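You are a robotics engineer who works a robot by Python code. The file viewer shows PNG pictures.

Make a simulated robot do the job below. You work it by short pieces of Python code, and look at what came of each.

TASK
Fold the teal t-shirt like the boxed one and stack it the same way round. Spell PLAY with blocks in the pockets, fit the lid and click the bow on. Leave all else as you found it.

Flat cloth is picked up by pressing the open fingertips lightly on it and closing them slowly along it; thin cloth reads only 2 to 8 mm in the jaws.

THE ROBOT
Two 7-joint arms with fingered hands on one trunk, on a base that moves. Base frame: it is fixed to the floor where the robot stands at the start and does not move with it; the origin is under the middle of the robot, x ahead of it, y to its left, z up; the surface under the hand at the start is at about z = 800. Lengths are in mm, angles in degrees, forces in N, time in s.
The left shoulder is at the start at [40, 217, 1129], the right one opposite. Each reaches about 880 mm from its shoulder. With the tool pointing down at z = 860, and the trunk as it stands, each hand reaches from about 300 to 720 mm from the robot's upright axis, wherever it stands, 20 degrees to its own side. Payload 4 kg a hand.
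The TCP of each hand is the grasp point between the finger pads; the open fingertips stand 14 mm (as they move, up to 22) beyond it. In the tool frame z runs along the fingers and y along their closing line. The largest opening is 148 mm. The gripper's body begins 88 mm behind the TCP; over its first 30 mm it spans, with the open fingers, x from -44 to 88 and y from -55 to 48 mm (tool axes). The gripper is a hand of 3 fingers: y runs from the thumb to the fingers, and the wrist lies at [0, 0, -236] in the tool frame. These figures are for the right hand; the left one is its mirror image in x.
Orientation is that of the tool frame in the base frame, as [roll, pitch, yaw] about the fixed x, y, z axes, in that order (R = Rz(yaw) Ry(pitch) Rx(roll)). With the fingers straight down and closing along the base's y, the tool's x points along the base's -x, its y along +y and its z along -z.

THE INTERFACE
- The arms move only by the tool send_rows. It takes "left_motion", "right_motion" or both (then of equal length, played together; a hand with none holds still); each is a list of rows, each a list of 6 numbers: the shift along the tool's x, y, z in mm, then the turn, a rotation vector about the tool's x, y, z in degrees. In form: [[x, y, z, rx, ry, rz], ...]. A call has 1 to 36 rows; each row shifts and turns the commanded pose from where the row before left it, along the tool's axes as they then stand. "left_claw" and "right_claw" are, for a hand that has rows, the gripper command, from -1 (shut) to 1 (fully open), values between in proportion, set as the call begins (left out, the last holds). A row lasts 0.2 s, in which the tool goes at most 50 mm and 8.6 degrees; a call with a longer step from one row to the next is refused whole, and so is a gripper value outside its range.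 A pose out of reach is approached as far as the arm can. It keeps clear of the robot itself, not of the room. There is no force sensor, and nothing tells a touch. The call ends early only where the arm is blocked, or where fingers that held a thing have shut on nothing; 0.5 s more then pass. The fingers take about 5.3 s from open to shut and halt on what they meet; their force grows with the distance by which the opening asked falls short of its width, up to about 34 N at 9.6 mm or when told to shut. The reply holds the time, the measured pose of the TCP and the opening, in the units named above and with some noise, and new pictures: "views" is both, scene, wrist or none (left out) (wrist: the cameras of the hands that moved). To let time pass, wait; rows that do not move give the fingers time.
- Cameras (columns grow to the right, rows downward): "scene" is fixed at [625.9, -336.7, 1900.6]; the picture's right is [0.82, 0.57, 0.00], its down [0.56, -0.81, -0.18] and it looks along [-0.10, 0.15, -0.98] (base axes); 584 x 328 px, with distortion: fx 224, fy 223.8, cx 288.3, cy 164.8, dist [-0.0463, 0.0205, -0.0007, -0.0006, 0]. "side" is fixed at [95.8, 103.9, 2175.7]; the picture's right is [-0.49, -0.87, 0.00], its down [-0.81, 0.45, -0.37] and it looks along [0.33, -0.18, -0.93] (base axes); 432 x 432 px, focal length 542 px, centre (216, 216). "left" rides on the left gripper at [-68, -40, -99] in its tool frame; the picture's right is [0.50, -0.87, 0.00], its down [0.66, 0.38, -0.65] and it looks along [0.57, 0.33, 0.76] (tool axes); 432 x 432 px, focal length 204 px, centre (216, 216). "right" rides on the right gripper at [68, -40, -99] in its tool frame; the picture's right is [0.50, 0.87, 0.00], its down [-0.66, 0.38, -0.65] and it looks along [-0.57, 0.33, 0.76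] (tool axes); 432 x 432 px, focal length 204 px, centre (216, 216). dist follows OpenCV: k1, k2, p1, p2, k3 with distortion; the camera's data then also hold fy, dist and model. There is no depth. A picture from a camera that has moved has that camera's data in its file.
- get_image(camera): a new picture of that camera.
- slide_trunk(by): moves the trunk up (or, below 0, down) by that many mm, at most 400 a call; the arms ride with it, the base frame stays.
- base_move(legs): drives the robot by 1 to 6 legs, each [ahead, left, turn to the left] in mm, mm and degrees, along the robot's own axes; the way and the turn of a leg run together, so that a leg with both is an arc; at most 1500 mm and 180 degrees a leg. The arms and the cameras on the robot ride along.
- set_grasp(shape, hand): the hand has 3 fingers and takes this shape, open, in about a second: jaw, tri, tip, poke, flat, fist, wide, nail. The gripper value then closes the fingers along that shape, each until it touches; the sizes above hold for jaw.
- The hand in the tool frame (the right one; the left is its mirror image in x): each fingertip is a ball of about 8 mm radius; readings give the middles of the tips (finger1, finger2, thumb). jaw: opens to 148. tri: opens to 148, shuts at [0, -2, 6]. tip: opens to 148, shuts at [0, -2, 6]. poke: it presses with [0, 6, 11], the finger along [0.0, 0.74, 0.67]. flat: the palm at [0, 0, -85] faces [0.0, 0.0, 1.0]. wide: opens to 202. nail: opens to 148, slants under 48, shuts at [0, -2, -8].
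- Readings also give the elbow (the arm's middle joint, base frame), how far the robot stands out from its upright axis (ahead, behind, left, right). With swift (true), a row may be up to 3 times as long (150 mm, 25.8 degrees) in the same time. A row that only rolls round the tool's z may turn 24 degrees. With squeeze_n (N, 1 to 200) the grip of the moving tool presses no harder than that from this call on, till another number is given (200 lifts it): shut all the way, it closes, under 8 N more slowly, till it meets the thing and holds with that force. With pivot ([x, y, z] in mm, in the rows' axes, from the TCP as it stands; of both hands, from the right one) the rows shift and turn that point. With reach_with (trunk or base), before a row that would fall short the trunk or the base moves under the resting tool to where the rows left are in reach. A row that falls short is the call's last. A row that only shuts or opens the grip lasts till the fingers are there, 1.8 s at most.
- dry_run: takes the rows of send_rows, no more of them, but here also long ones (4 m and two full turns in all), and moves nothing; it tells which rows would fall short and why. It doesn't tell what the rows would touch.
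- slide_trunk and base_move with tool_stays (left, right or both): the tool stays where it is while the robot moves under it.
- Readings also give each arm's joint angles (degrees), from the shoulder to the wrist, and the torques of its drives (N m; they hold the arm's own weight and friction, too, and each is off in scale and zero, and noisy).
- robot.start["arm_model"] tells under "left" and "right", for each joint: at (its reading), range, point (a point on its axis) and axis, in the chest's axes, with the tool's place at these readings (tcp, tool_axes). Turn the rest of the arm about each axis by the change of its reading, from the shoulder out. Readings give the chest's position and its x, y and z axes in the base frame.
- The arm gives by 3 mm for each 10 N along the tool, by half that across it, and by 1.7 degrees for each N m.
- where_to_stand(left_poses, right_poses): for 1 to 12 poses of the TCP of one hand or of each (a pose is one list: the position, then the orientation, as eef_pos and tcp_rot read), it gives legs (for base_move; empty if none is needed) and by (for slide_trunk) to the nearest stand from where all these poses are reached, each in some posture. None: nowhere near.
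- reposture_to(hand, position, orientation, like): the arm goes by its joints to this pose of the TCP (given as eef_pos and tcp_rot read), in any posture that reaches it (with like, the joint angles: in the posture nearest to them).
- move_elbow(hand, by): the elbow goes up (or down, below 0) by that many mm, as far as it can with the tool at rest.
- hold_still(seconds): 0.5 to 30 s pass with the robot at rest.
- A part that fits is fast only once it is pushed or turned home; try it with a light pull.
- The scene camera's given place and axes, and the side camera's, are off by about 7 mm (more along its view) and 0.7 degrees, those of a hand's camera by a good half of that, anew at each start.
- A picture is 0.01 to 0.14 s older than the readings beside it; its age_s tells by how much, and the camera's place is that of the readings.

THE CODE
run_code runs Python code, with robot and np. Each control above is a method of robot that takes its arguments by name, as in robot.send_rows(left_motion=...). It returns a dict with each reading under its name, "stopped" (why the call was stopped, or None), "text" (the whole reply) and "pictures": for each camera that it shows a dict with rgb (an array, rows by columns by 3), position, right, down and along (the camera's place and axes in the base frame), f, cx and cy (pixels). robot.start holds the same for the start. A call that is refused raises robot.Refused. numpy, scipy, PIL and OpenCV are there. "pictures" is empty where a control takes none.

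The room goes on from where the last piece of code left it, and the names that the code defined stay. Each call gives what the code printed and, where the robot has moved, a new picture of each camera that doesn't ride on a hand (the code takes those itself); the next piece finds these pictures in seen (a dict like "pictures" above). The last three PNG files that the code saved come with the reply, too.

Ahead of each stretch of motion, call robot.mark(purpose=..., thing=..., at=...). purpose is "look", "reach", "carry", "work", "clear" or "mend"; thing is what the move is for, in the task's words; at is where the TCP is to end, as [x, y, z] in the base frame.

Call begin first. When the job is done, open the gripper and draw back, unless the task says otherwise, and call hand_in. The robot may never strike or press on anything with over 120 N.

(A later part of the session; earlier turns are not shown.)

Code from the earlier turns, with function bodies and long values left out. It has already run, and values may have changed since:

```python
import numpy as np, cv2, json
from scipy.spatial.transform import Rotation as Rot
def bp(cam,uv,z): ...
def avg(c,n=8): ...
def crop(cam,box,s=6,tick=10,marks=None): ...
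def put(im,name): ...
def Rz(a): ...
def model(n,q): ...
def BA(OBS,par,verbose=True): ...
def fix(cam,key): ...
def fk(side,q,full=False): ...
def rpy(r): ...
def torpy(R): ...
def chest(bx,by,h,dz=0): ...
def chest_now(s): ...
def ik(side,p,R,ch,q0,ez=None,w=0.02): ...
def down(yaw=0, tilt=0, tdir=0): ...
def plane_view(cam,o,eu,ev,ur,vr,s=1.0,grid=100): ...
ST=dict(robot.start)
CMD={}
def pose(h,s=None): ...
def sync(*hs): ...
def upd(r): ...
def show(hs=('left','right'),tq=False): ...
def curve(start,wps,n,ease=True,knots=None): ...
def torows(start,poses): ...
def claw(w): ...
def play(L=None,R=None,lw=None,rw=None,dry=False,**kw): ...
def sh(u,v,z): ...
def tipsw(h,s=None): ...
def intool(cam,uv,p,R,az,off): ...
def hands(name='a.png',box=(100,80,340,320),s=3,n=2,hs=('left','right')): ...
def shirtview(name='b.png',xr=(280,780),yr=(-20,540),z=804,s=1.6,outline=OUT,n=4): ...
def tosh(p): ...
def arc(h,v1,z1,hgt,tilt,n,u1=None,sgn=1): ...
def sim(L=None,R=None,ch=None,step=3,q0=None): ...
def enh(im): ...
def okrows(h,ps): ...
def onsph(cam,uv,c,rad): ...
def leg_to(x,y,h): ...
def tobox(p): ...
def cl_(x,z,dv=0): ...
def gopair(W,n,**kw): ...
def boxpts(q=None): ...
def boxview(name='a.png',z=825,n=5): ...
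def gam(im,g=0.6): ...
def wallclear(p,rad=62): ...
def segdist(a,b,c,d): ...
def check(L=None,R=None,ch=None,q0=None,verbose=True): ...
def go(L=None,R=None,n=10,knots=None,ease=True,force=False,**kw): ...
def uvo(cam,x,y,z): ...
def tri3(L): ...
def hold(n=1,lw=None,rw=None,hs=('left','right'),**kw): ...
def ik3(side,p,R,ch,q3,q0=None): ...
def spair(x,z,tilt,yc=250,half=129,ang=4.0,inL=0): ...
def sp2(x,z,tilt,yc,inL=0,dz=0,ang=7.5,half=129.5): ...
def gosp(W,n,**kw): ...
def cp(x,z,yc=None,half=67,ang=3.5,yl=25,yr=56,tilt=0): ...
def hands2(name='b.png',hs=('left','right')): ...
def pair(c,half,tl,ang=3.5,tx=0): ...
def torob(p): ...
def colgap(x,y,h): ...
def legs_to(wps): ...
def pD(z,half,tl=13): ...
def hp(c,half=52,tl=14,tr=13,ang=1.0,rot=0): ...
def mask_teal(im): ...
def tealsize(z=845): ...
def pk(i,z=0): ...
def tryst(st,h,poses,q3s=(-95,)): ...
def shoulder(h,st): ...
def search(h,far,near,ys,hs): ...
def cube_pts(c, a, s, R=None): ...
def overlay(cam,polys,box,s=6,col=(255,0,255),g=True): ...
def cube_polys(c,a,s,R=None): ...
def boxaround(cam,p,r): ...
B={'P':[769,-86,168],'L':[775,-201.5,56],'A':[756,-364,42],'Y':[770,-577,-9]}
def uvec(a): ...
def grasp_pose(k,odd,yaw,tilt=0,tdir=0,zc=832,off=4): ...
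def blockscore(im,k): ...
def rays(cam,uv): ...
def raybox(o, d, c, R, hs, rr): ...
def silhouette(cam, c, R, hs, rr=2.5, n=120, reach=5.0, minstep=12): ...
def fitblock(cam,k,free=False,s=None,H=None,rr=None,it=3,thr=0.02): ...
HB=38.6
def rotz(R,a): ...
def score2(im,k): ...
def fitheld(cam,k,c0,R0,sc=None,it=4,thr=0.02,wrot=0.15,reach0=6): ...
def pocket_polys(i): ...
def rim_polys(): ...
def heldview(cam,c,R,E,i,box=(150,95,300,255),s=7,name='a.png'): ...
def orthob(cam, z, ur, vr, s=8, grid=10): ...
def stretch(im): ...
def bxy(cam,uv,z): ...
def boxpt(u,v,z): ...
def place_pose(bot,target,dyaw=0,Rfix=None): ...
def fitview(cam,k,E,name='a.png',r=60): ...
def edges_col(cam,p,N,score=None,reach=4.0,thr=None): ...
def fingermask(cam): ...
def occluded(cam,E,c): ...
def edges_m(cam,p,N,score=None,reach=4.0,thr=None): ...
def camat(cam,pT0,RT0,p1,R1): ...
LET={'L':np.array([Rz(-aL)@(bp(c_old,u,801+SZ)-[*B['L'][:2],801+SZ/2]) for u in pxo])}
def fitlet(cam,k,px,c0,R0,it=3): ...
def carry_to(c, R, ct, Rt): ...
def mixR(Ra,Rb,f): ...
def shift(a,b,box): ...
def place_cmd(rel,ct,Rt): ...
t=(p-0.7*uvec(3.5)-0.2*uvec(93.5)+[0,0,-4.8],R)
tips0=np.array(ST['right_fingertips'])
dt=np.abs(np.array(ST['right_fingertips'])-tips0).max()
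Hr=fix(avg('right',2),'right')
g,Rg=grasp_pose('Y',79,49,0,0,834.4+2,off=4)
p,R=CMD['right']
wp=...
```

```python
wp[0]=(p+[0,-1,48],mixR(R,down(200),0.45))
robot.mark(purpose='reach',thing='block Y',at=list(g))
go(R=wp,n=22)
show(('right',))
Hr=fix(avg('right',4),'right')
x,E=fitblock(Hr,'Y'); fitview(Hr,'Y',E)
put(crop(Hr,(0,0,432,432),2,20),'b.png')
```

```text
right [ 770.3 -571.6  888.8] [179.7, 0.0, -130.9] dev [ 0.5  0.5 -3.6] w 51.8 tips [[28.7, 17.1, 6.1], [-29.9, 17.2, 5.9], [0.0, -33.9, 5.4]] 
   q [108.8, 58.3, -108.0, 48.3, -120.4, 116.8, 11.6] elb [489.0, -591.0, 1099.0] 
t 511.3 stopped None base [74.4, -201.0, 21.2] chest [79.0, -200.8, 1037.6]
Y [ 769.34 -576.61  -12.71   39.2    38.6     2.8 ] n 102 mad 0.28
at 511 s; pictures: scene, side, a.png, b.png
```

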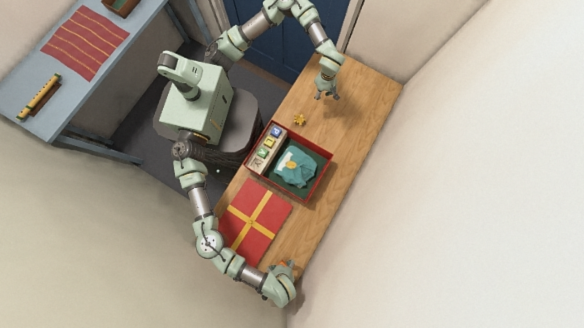

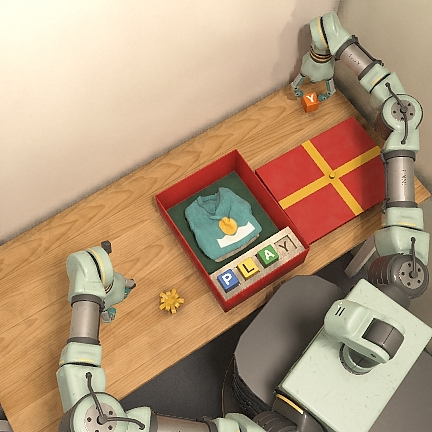

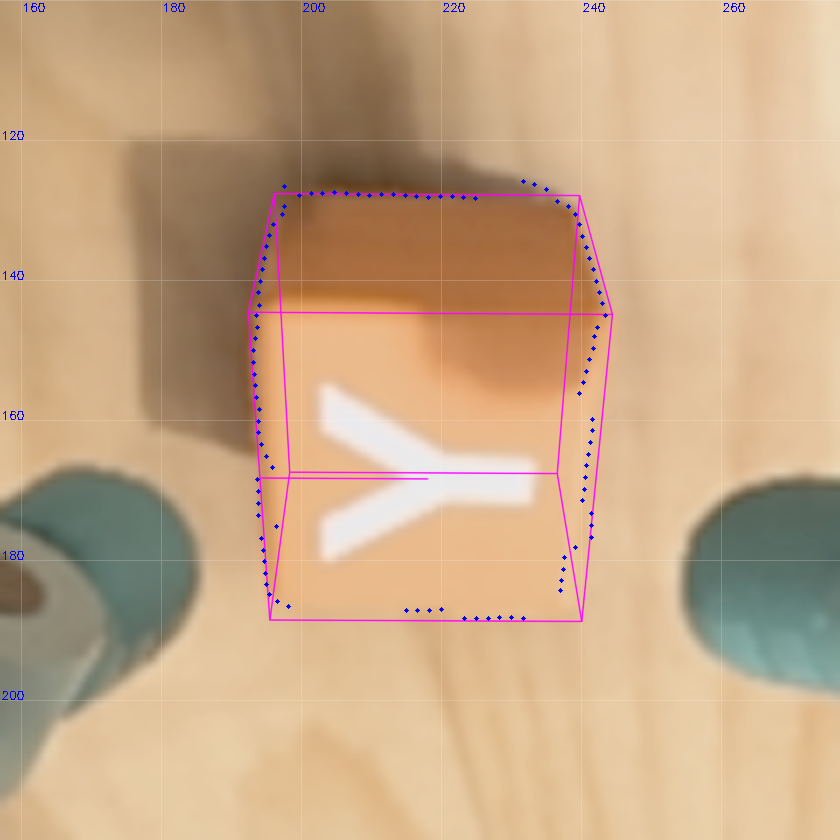

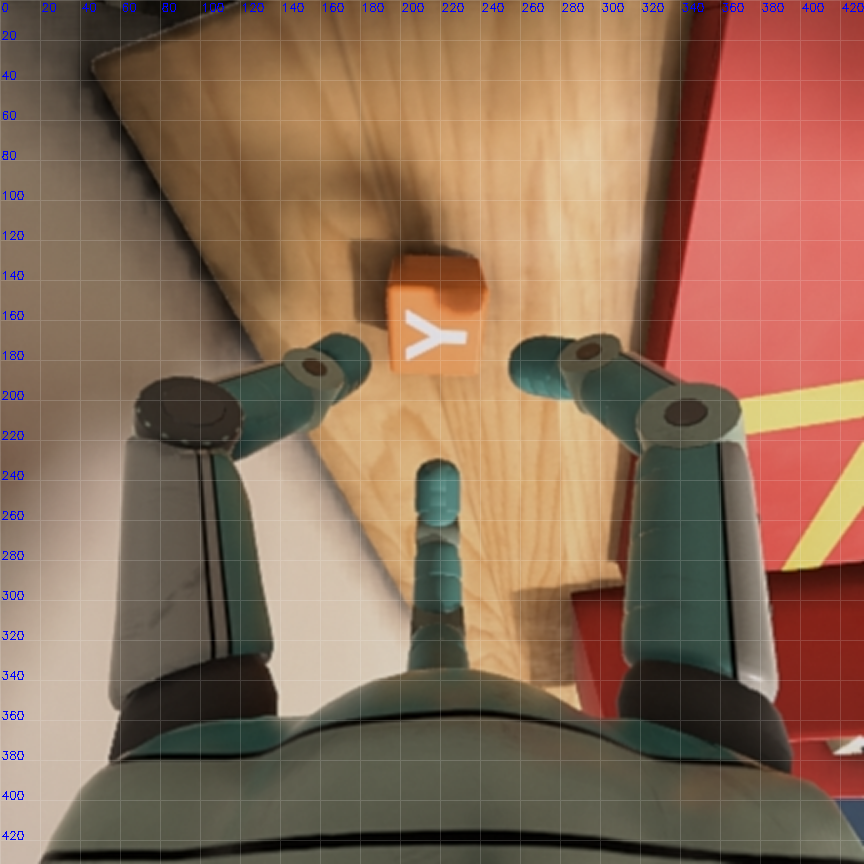

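```python
bx_=boxaround(Hr,[769,-576,825],60); print(bx_)
pxY=np.array([(323,383),(320,427),(320,520),(323,564),(535,458),(533,505)])/7+np.array(bx_[:2])-0.5
W=np.array([bp(Hr,q,801+HB) for q in pxY]); print(((W-[x[0],x[1],801+HB-19.6])@Rz(x[2])).round(1))
B['Y']=[x[0],x[1],-12.3]
g,Rg=grasp_pose('Y',77.7,47.7,0,0,834.6+3.2,off=4)
g=g-[0.5,0.5,0]
robot.mark(purpose='reach',thing='block Y',at=list(g))
go(R=[(g+[0,0,25],Rg),(g,Rg)],n=5,rw=59)
show(('right',))
Hr=fix(avg('right',4),'right')
x1,E=fitblock(Hr,'Y')
print([ (Rz(-x1[2])@(t-[x1[0],x1[1],0])).round(1) for t in tipsw('right')])
put(crop(Hr,(160,140,275,250),9),'a.png')
```

```text
(157, 100, 277, 220)
[[ 12.1 -11.1  19.6]
 [ 12.4  -5.9  19.6]
 [ 12.5   6.   19.6]
 [ 12.2  12.   19.6]
 [-12.3  -2.9  19.6]
 [-12.6   3.1  19.6]]
right [ 770.  -572.9  840.4] [179.5, -0.1, -132.0] dev [ 0.3  0.3 -3.4] w 58.9 tips [[33.4, 19.1, 6.1], [-32.0, 19.4, 6.4], [-0.2, -38.6, 6.1]] 
   q [102.0, 60.1, -104.8, 50.7, -117.9, 110.2, 17.3] elb [488.0, -598.0, 1074.0] 
t 512.8 stopped None base [74.4, -201.0, 21.2] chest [79.0, -200.8, 1037.6]
Y [ 768.9  -577.35  -11.32   39.2    38.6     2.8 ] n 112 mad 0.2
[array([-33.3, -14.4, 834.5]), array([-2.000e-01,  4.200e+01,  8.341e+02]), array([ 33.5, -14.9, 834. ])]
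at 513 s; pictures: scene, side, a.png
```

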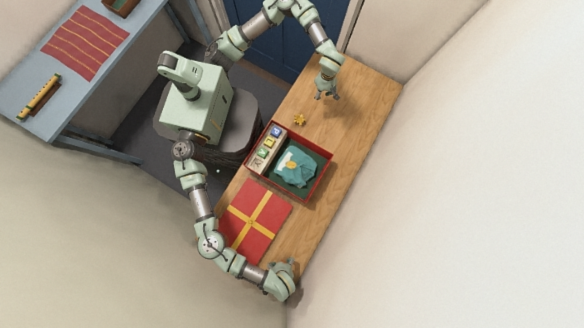

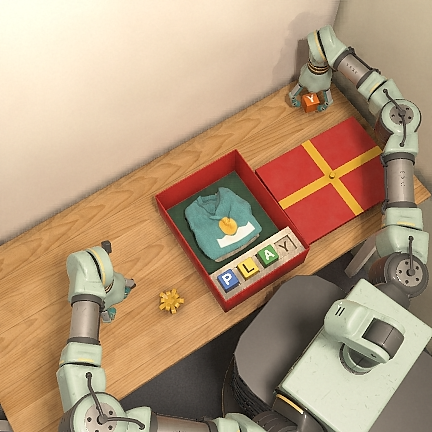

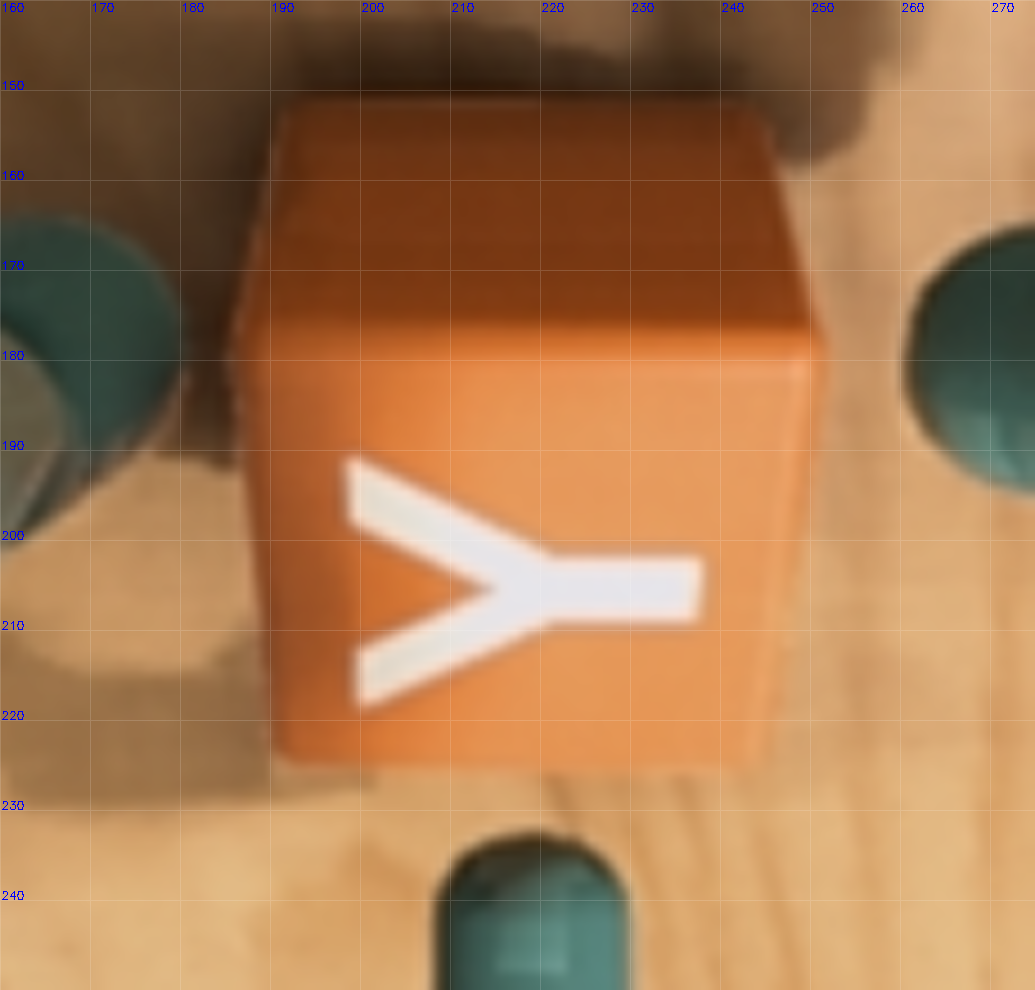

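```python
pxY=np.array([(345,453),(349,521),(356,652),(359,713),(706,557),(699,624)])/9+[160,140]-0.5
W=np.array([bp(Hr,q,801+HB) for q in pxY]); LET['Y']=(W-[x1[0],x1[1],801+HB-19.6])@Rz(x1[2]); print(LET['Y'].round(1))
robot.mark(purpose='reach',thing='block Y',at=list(g))
hold(1,rw=0,hs=('right',),squeeze_n=15)
show(('right',))
print([ (Rz(-x1[2])@(t-[x1[0],x1[1],0])).round(1) for t in tipsw('right')])
Hr=fix(avg('right',4),'right')
put(crop(Hr,(160,130,275,240),9),'a.png')
```

```text
[[ 12.3 -11.3  19.6]
 [ 12.4  -5.7  19.6]
 [ 12.7   6.   19.6]
 [ 12.8  11.9  19.6]
 [-12.3  -2.4  19.6]
 [-12.2   3.6  19.6]]
right [ 770.  -573.1  840.8] [179.6, -0.1, -132.0] dev [ 0.3  0.1 -3. ] w 32.8 tips [[24.3, 15.3, 4.4], [-2.1, 1.6, 4.5], [0.3, -29.3, 4.8]] 
   q [102.1, 60.1, -104.9, 50.8, -118.0, 110.2, 17.3] elb [488.0, -598.0, 1074.0] 
t 516.0 stopped None base [74.4, -201.0, 21.2] chest [78.9, -200.8, 1037.6]
[array([-25.3,  -8.7, 836.5]), array([-1.000e-01,  7.000e+00,  8.363e+02]), array([ 25.3, -10.8, 835.8])]
at 516 s; pictures: scene, side, a.png
```

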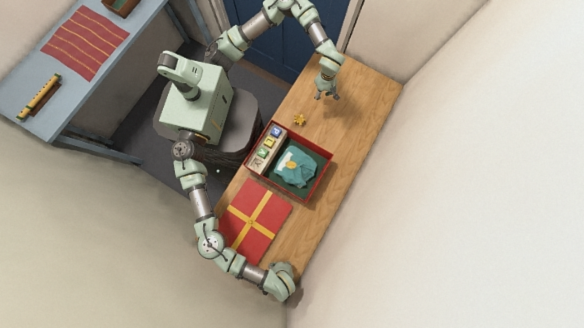

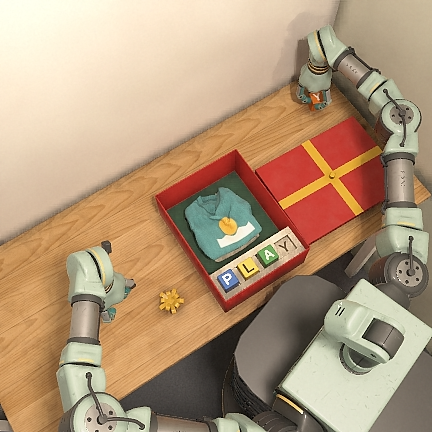

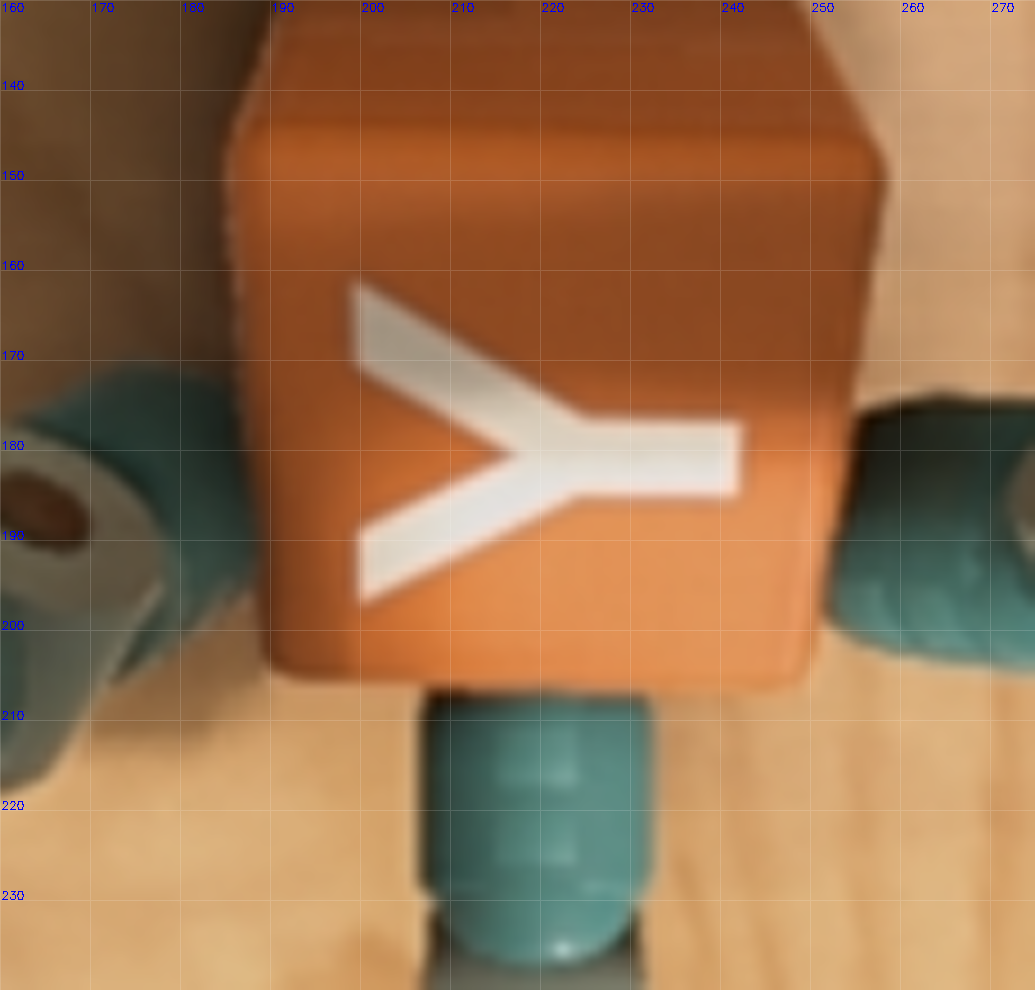

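```python
pxY=np.array([(352,277),(354,366),(358,532),(360,605),(743,421),(738,497)])/9+[160,130]-0.5
c,Rb,E=fitlet(Hr,'Y',pxY,np.array([x1[0],x1[1],820.3])-17*uvec(x1[2]+90),Rz(x1[2]))
print([ (Rb.T@(t-c)).round(1) for t in tipsw('right')])
pT,RT=pose('right'); relY=(RT.T@(c-pT),RT.T@Rb)
heldview(Hr,c,Rb,E,3,box=(150,100,290,240),s=7)
h,Rh=place_cmd(relY,boxpt(-119.9,-88.3,899+19.6),Rz(3.55)); print(h,Rot.from_matrix(Rh).as_euler('xyz',degrees=True))
p,R=CMD['right']
wp=[(p+[-1,2,40],R),(np.array([745,-510,955.]),mixR(R,Rh,0.1)),(np.array([650,-330,995.]),mixR(R,Rh,0.4)),(np.array([490,-250,992.]),mixR(R,Rh,0.85)),(h+[3,1,32],Rh),(h,Rh)]
go(R=wp,n=22,dry=True)
```

```text
Y centre [ 764.3 -594.2  821.1] yaw -12.8 up [-0.017 -0.07   0.997] tilt 4.1 let res 0.23 n 81
[array([-24.3,   9.2,  14.8]), array([ 0.6, 25.5, 13.4]), array([26.3,  8.3, 14.1])]
[ 409.7466751  -236.33790052  936.65703557] [-178.44302319   -3.73208914 -115.74840406]
check: wall 48 arm-arm 399 err 0.0 elbow z 1093 joint margin 8 {'left': ([127, 34, -121, 93, -90, 97, -92], [215, 279, 1216]), 'right': ([103, 36, -74, 136, -108, 128, 104], [539, -462, 1117])}
DRY every row is in reach
right fingertips at the last pose, as now bent (base frame): [[385.0, -253.0, 932.0], [409.0, -235.0, 931.0], [435.0, -250.0, 931.0]]
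at 516 s; pictures: scene, side, a.png
```

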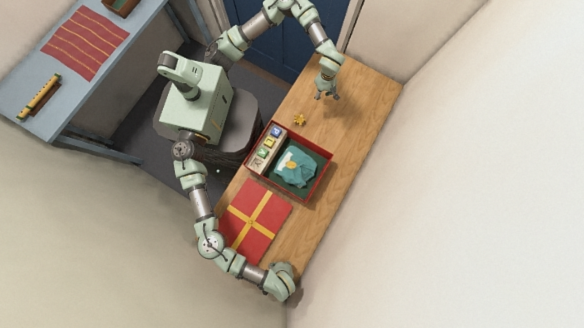

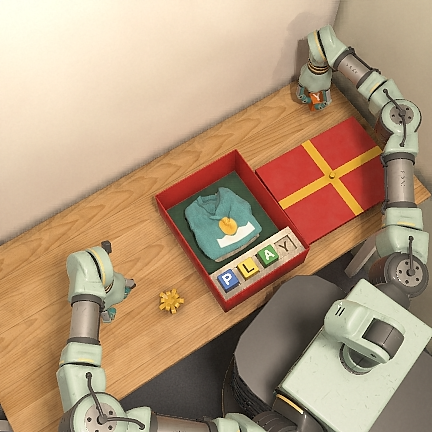

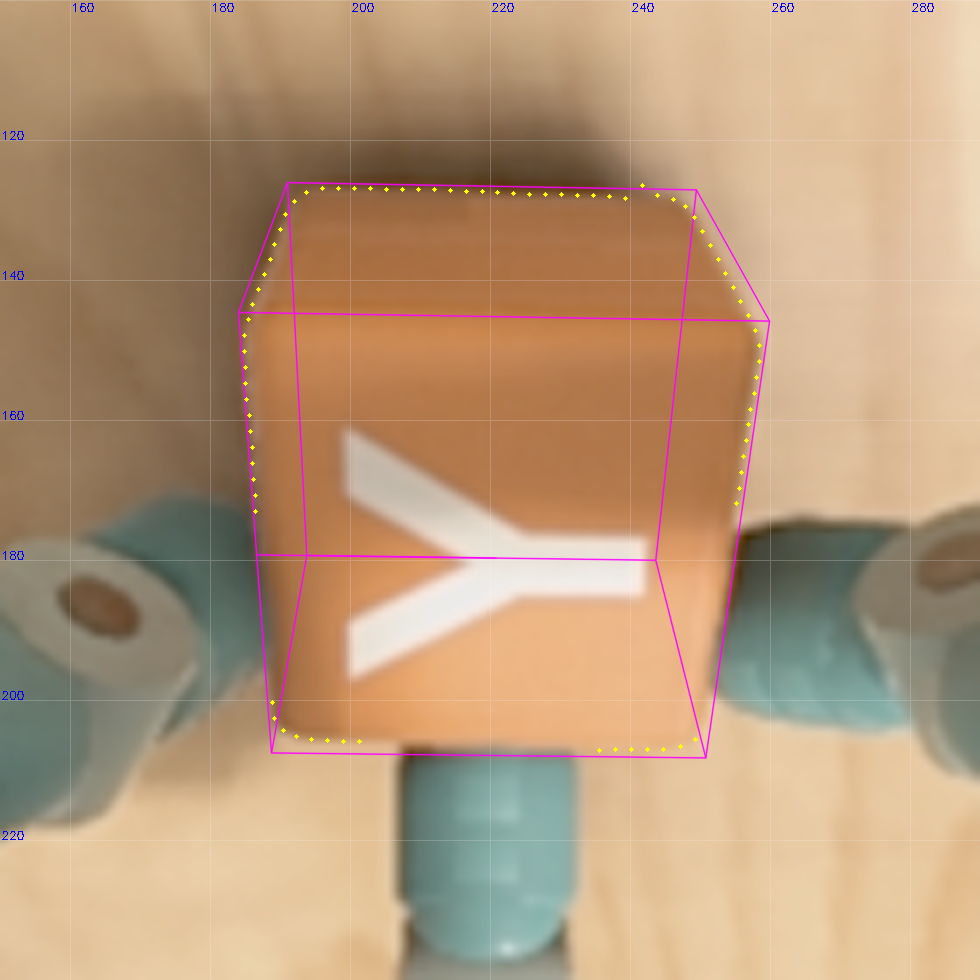

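```python
robot.mark(purpose='carry',thing='block Y',at=list(h-[0,0,15]))
go(R=wp,n=22)
show(('right',))
Hr=fix(avg('right',4),'right')
put(crop(Hr,(160,100,275,215),9),'a.png')
put(orthob(Hr,885,(-170,-70),(-140,10),7),'b.png')
```

```text
right [ 409.3 -237.3  935.1] [-178.6, -3.6, -115.6] dev [-0.4 -1.  -1.6] w 32.1 tips [[24.3, 15.3, 4.4], [-2.4, 1.8, 4.5], [0.3, -29.3, 4.8]] 
   q [104.2, 36.8, -74.3, 136.8, -106.3, 125.5, 106.1] elb [538.0, -465.0, 1123.0] 
t 521.8 stopped None base [74.4, -201.0, 21.2] chest [78.3, -199.6, 1037.7]
at 522 s; pictures: scene, side, a.png, b.png
```

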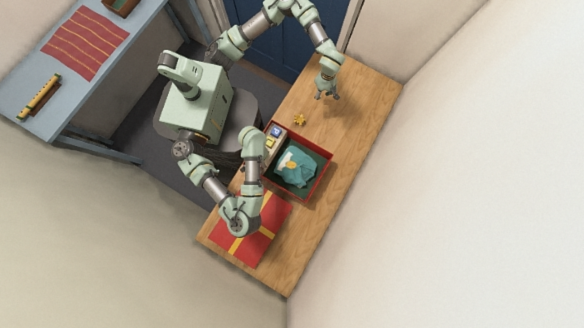

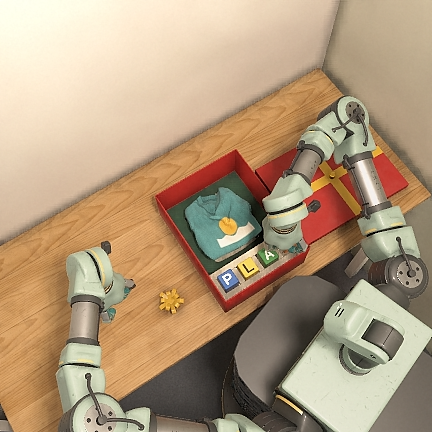

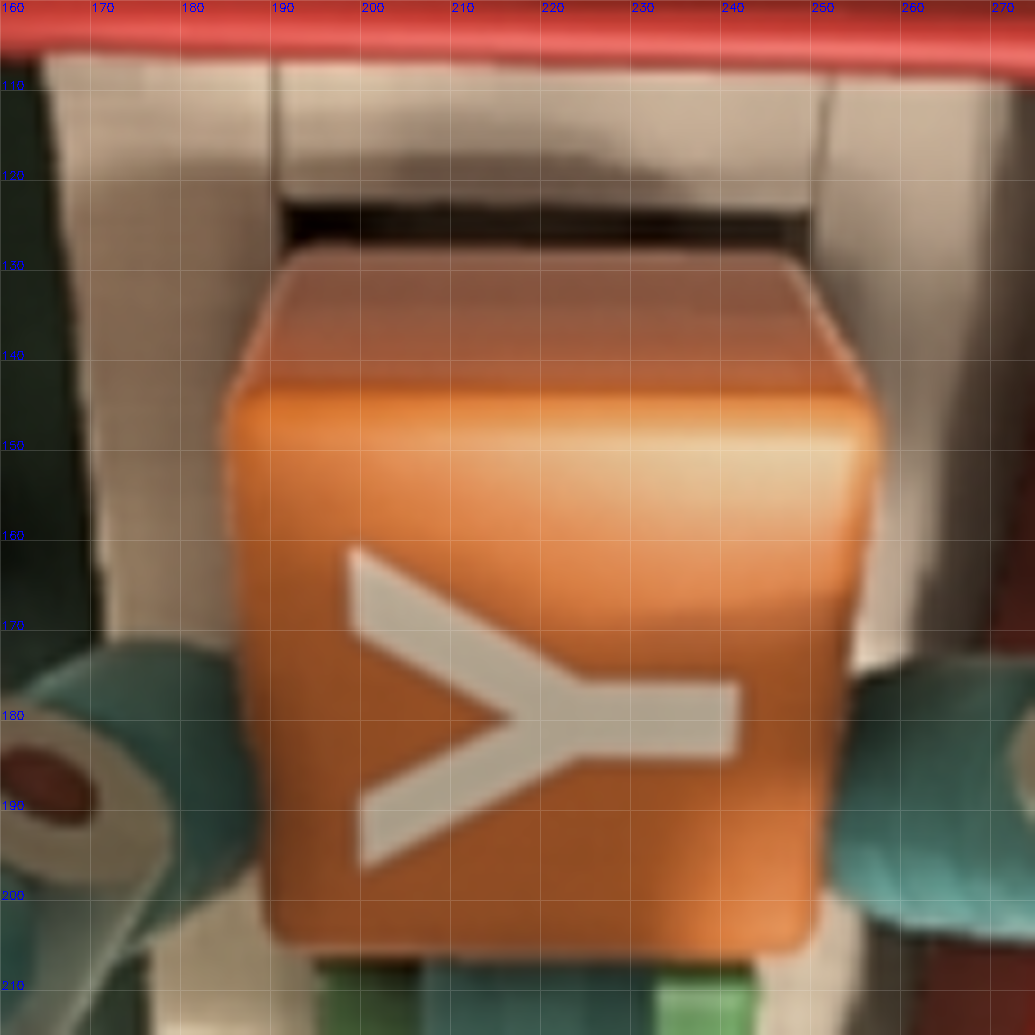

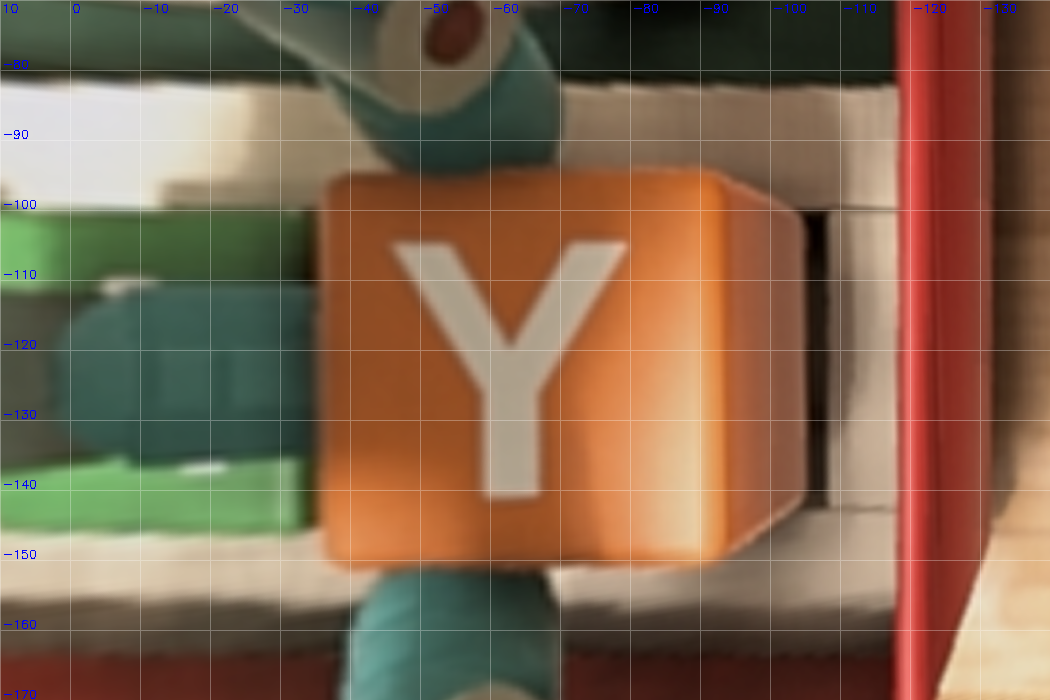

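```python
pxY=np.array([(350,541),(352,629),(358,798),(360,872),(742,682),(737,758)])/9+[160,100]-0.5
pT,RT=pose('right')
c,Rb,E=fitlet(Hr,'Y',pxY,pT+RT@relY[0],RT@relY[1]); bot=c-19.6*Rb[:,2]; print(tobox(bot).round(1), tobox(Hr['position']).round(1))
cc=pT+RT@relY[0]; print('rel pred',tobox(cc-19.6*(RT@relY[1])[:,2]).round(1))
for q in [(280,202),(810,212),(274,62),(832,75)]:
    print(tobox(bp(Hr,np.array(q)/9+[160,100]-0.5,885)).round(1))
print([tobox(t).round(1) for t in tipsw('right')])
```

```text
Y centre [ 409.5 -260.6  916.9] yaw 4.4 up [ 0.011 -0.015  1.   ] tilt 1.1 let res 0.2 n 81
[-120.9  -88.9  897.3] [-115.8 -142.6 1042.5]
rel pred [-120.4  -89.1  897.4]
[ -99.5 -108.5  885. ]
[-142.  -108.5  885. ]
[ -99.6 -118.4  885. ]
[-142.5 -118.4  885. ]
[array([-144.7,  -80.1,  931.9]), array([-119.9,  -63.4,  930.4]), array([-94. , -80.8, 931. ])]
at 522 s; pictures: none, as the robot has not moved
```

```python
t=carry_to(bot,Rb,boxpt(-120.8,-87.3,886.0),mixR(Rb,Rz(3.55),0.6)); print(t[0]-CMD['right'][0])
robot.mark(purpose='carry',thing='block Y',at=list(t[0]-[0,0,3]))
go(R=[t],n=3)
show(('right',))
print([tobox(t).round(1) for t in tipsw('right')])
Hr=fix(avg('right',4),'right')
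put(orthob(Hr,885,(-160,-85),(-125,-45),12),'b.png')
```

```text
[ -0.06292021   1.99793891 -11.4857158 ]
right [ 409.2 -235.5  923.7] [-178.2, -3.9, -116.2] dev [-0.5 -1.2 -1.5] w 32.9 tips [[24.3, 15.3, 4.4], [-2.0, 1.2, 4.4], [0.3, -29.3, 4.8]] 
   q [102.9, 36.2, -75.4, 137.5, -107.9, 125.0, 107.8] elb [540.0, -460.0, 1116.0] 
t 522.9 stopped None base [74.4, -201.0, 21.2] chest [78.4, -199.5, 1037.7]
[array([-144.8,  -78.1,  920.5]), array([-119.5,  -62.2,  919.1]), array([-94.2, -79.3, 919.9])]
at 523 s; pictures: scene, side, b.png
```

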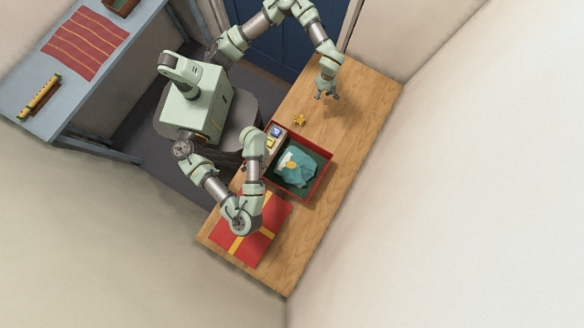

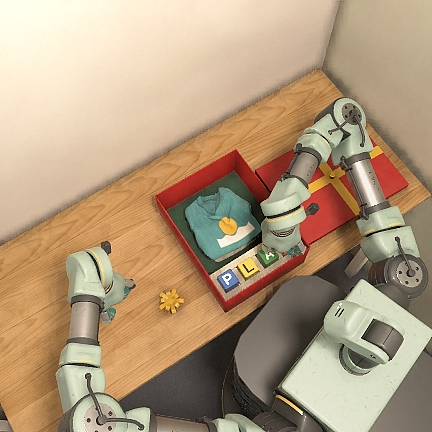

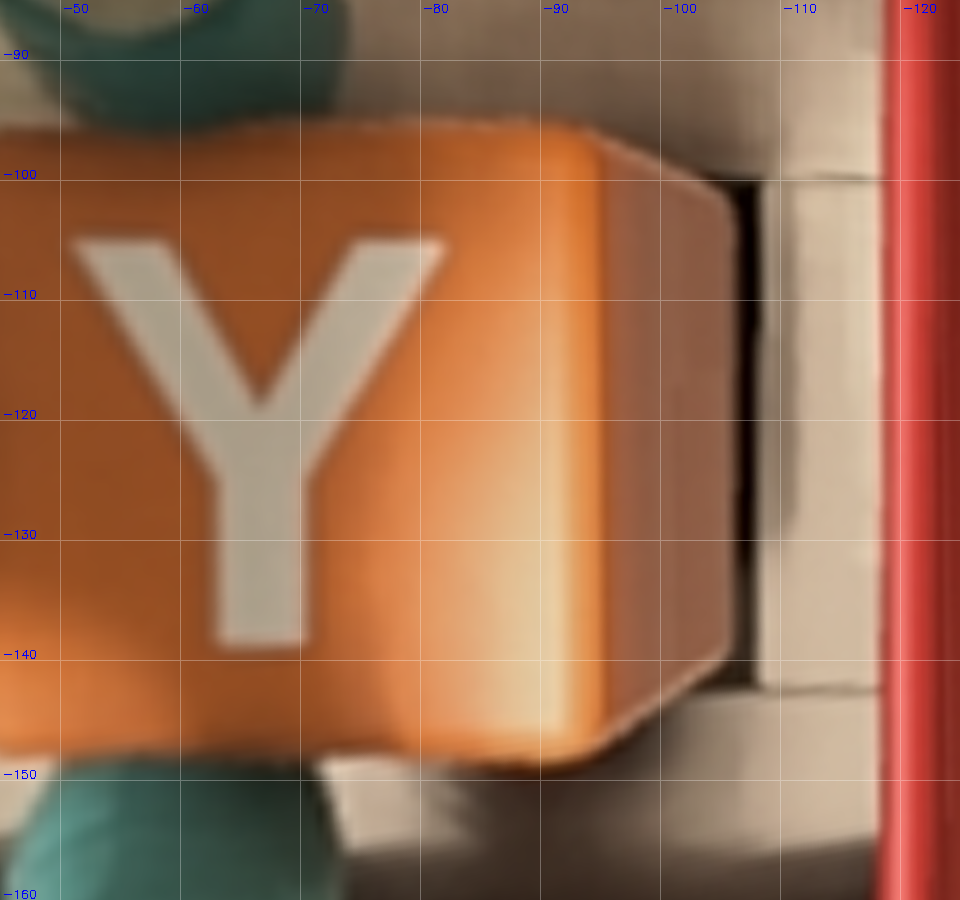

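```python
p,R=CMD['right']
t=(p-0.3*uvec(3.5)+0.2*uvec(93.5)+[0,0,-3.8],R)
robot.mark(purpose='carry',thing='block Y',at=list(t[0]))
tips0=np.array(ST['right_fingertips']); z0=pose('right')[0][2]
go(R=[t],n=2)
show(('right',))
dt=np.abs(np.array(ST['right_fingertips'])-tips0).max(); print(dt,z0-pose('right')[0][2],[tobox(t).round(1) for t in tipsw('right')])
Hr=fix(avg('right',2),'right')
put(orthob(Hr,885,(-160,-85),(-125,-45),12),'b.png')
if dt<1.2 and z0-pose('right')[0][2]>3:
    robot.mark(purpose='clear',thing='block Y',at=list(t[0]))
    hold(1,rw=49,hs=('right',))
    show(('right',))
    Hr=fix(avg('right',2),'right')
    put(orthob(Hr,913.5,(-170,-70),(-135,15),7),'a.png')
```

```text
right [ 408.8 -234.6  920.2] [-178.2, -3.9, -116.2] dev [-0.6 -0.4 -1.2] w 32.9 tips [[24.3, 15.3, 4.4], [-2.0, 1.2, 4.4], [0.3, -29.3, 4.8]] 
   q [102.5, 36.0, -75.6, 137.7, -108.3, 124.7, 108.2] elb [541.0, -459.0, 1113.0] 
t 523.6 stopped None base [74.4, -201.0, 21.2] chest [78.4, -199.5, 1037.7]
0.0 3.5 [array([-145.1,  -77.1,  917. ]), array([-119.9,  -61.3,  915.6]), array([-94.5, -78.4, 916.4])]
right [ 408.9 -236.5  922.6] [-178.4, -3.7, -116.2] dev [-0.5 -2.3  1.2] w 54.7 tips [[27.6, 15.9, 4.3], [-33.6, 20.7, 4.4], [0.3, -32.4, 6.1]] 
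   q [102.7, 36.4, -75.3, 137.7, -108.0, 124.7, 107.9] elb [540.0, -461.0, 1114.0] 
t 525.2 stopped None base [74.4, -201.0, 21.2] chest [77.9, -200.4, 1037.8]
at 526 s; pictures: scene, side, b.png, a.png
```

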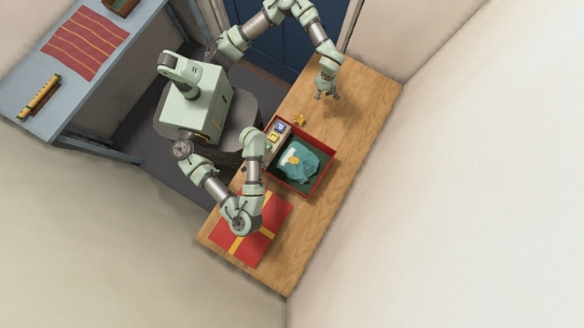

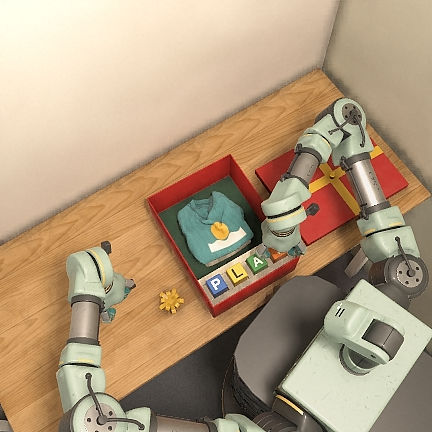

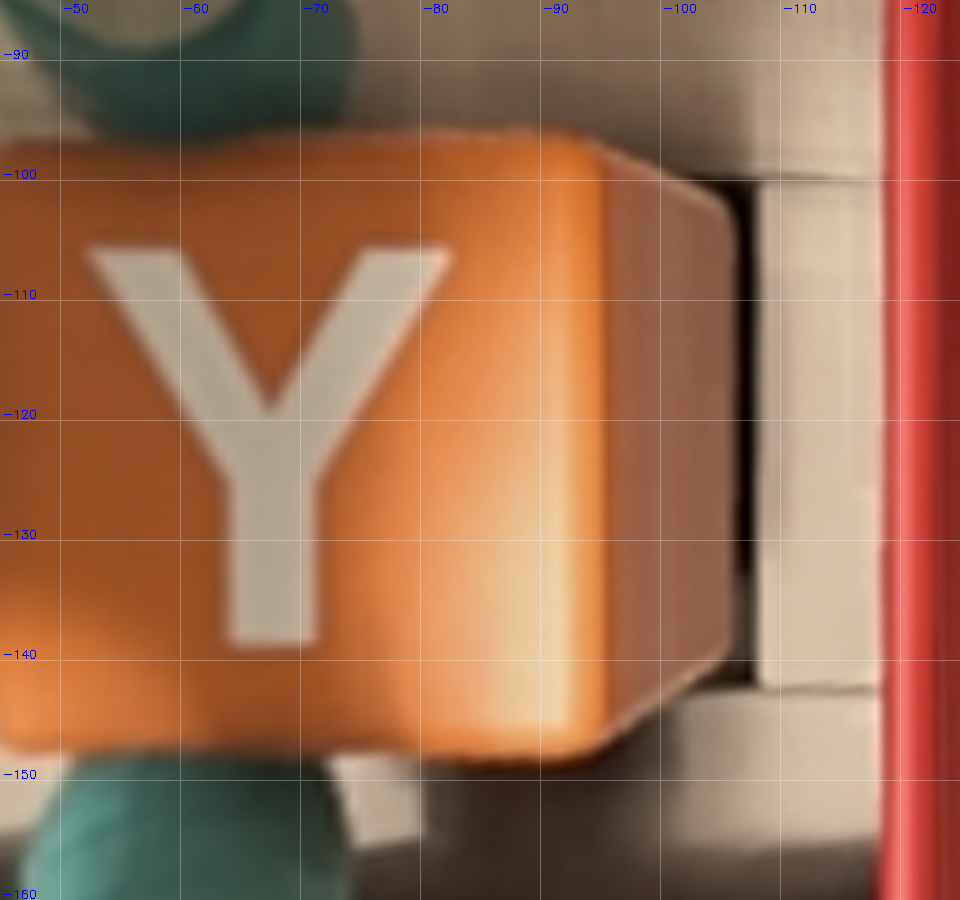

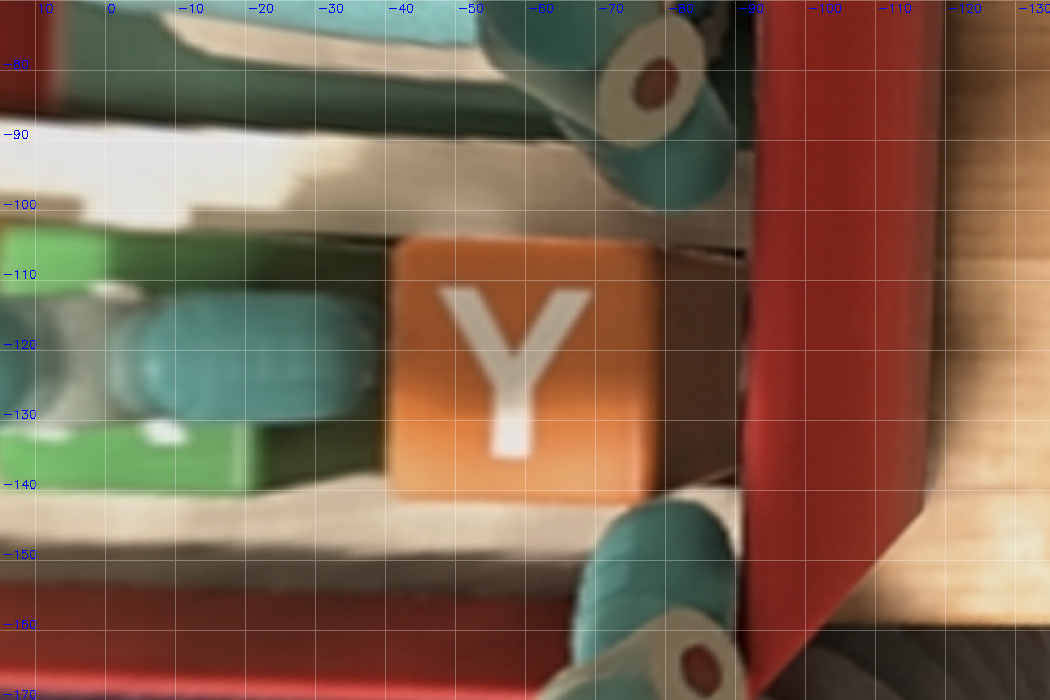

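```python
p,R=CMD['right']
robot.mark(purpose='clear',thing='block Y',at=list(p+[10,-5,70]))
go(R=[(p+[0,-1,25],R),(p+[12,-8,70],mixR(R,down(64),0.8))],n=6)
show(('right',))
Hr=fix(avg('right',3),'right'); HY=Hr
Sn=fix(avg('side',6),'side'); Cn=fix(avg('scene',6),'scene')
put(crop(Sn,(135,110,425,330),4),'a.png')
put(orthob(Hr,913.5,(-190,-60),(-130,170),4),'b.png')
```

```text
right [ 421.  -243.1  990.1] [-179.8, -1.0, -116.0] dev [-0.4 -0.9 -1.3] w 49.8 tips [[27.6, 15.9, 4.3], [-28.5, 16.5, 5.7], [0.3, -32.4, 6.1]] 
   q [110.9, 39.9, -71.6, 130.9, -102.2, 129.0, 98.1] elb [522.0, -489.0, 1154.0] 
t 527.9 stopped None base [74.4, -201.0, 21.2] chest [78.2, -199.8, 1037.8]
at 528 s; pictures: scene, side, a.png, b.png
```

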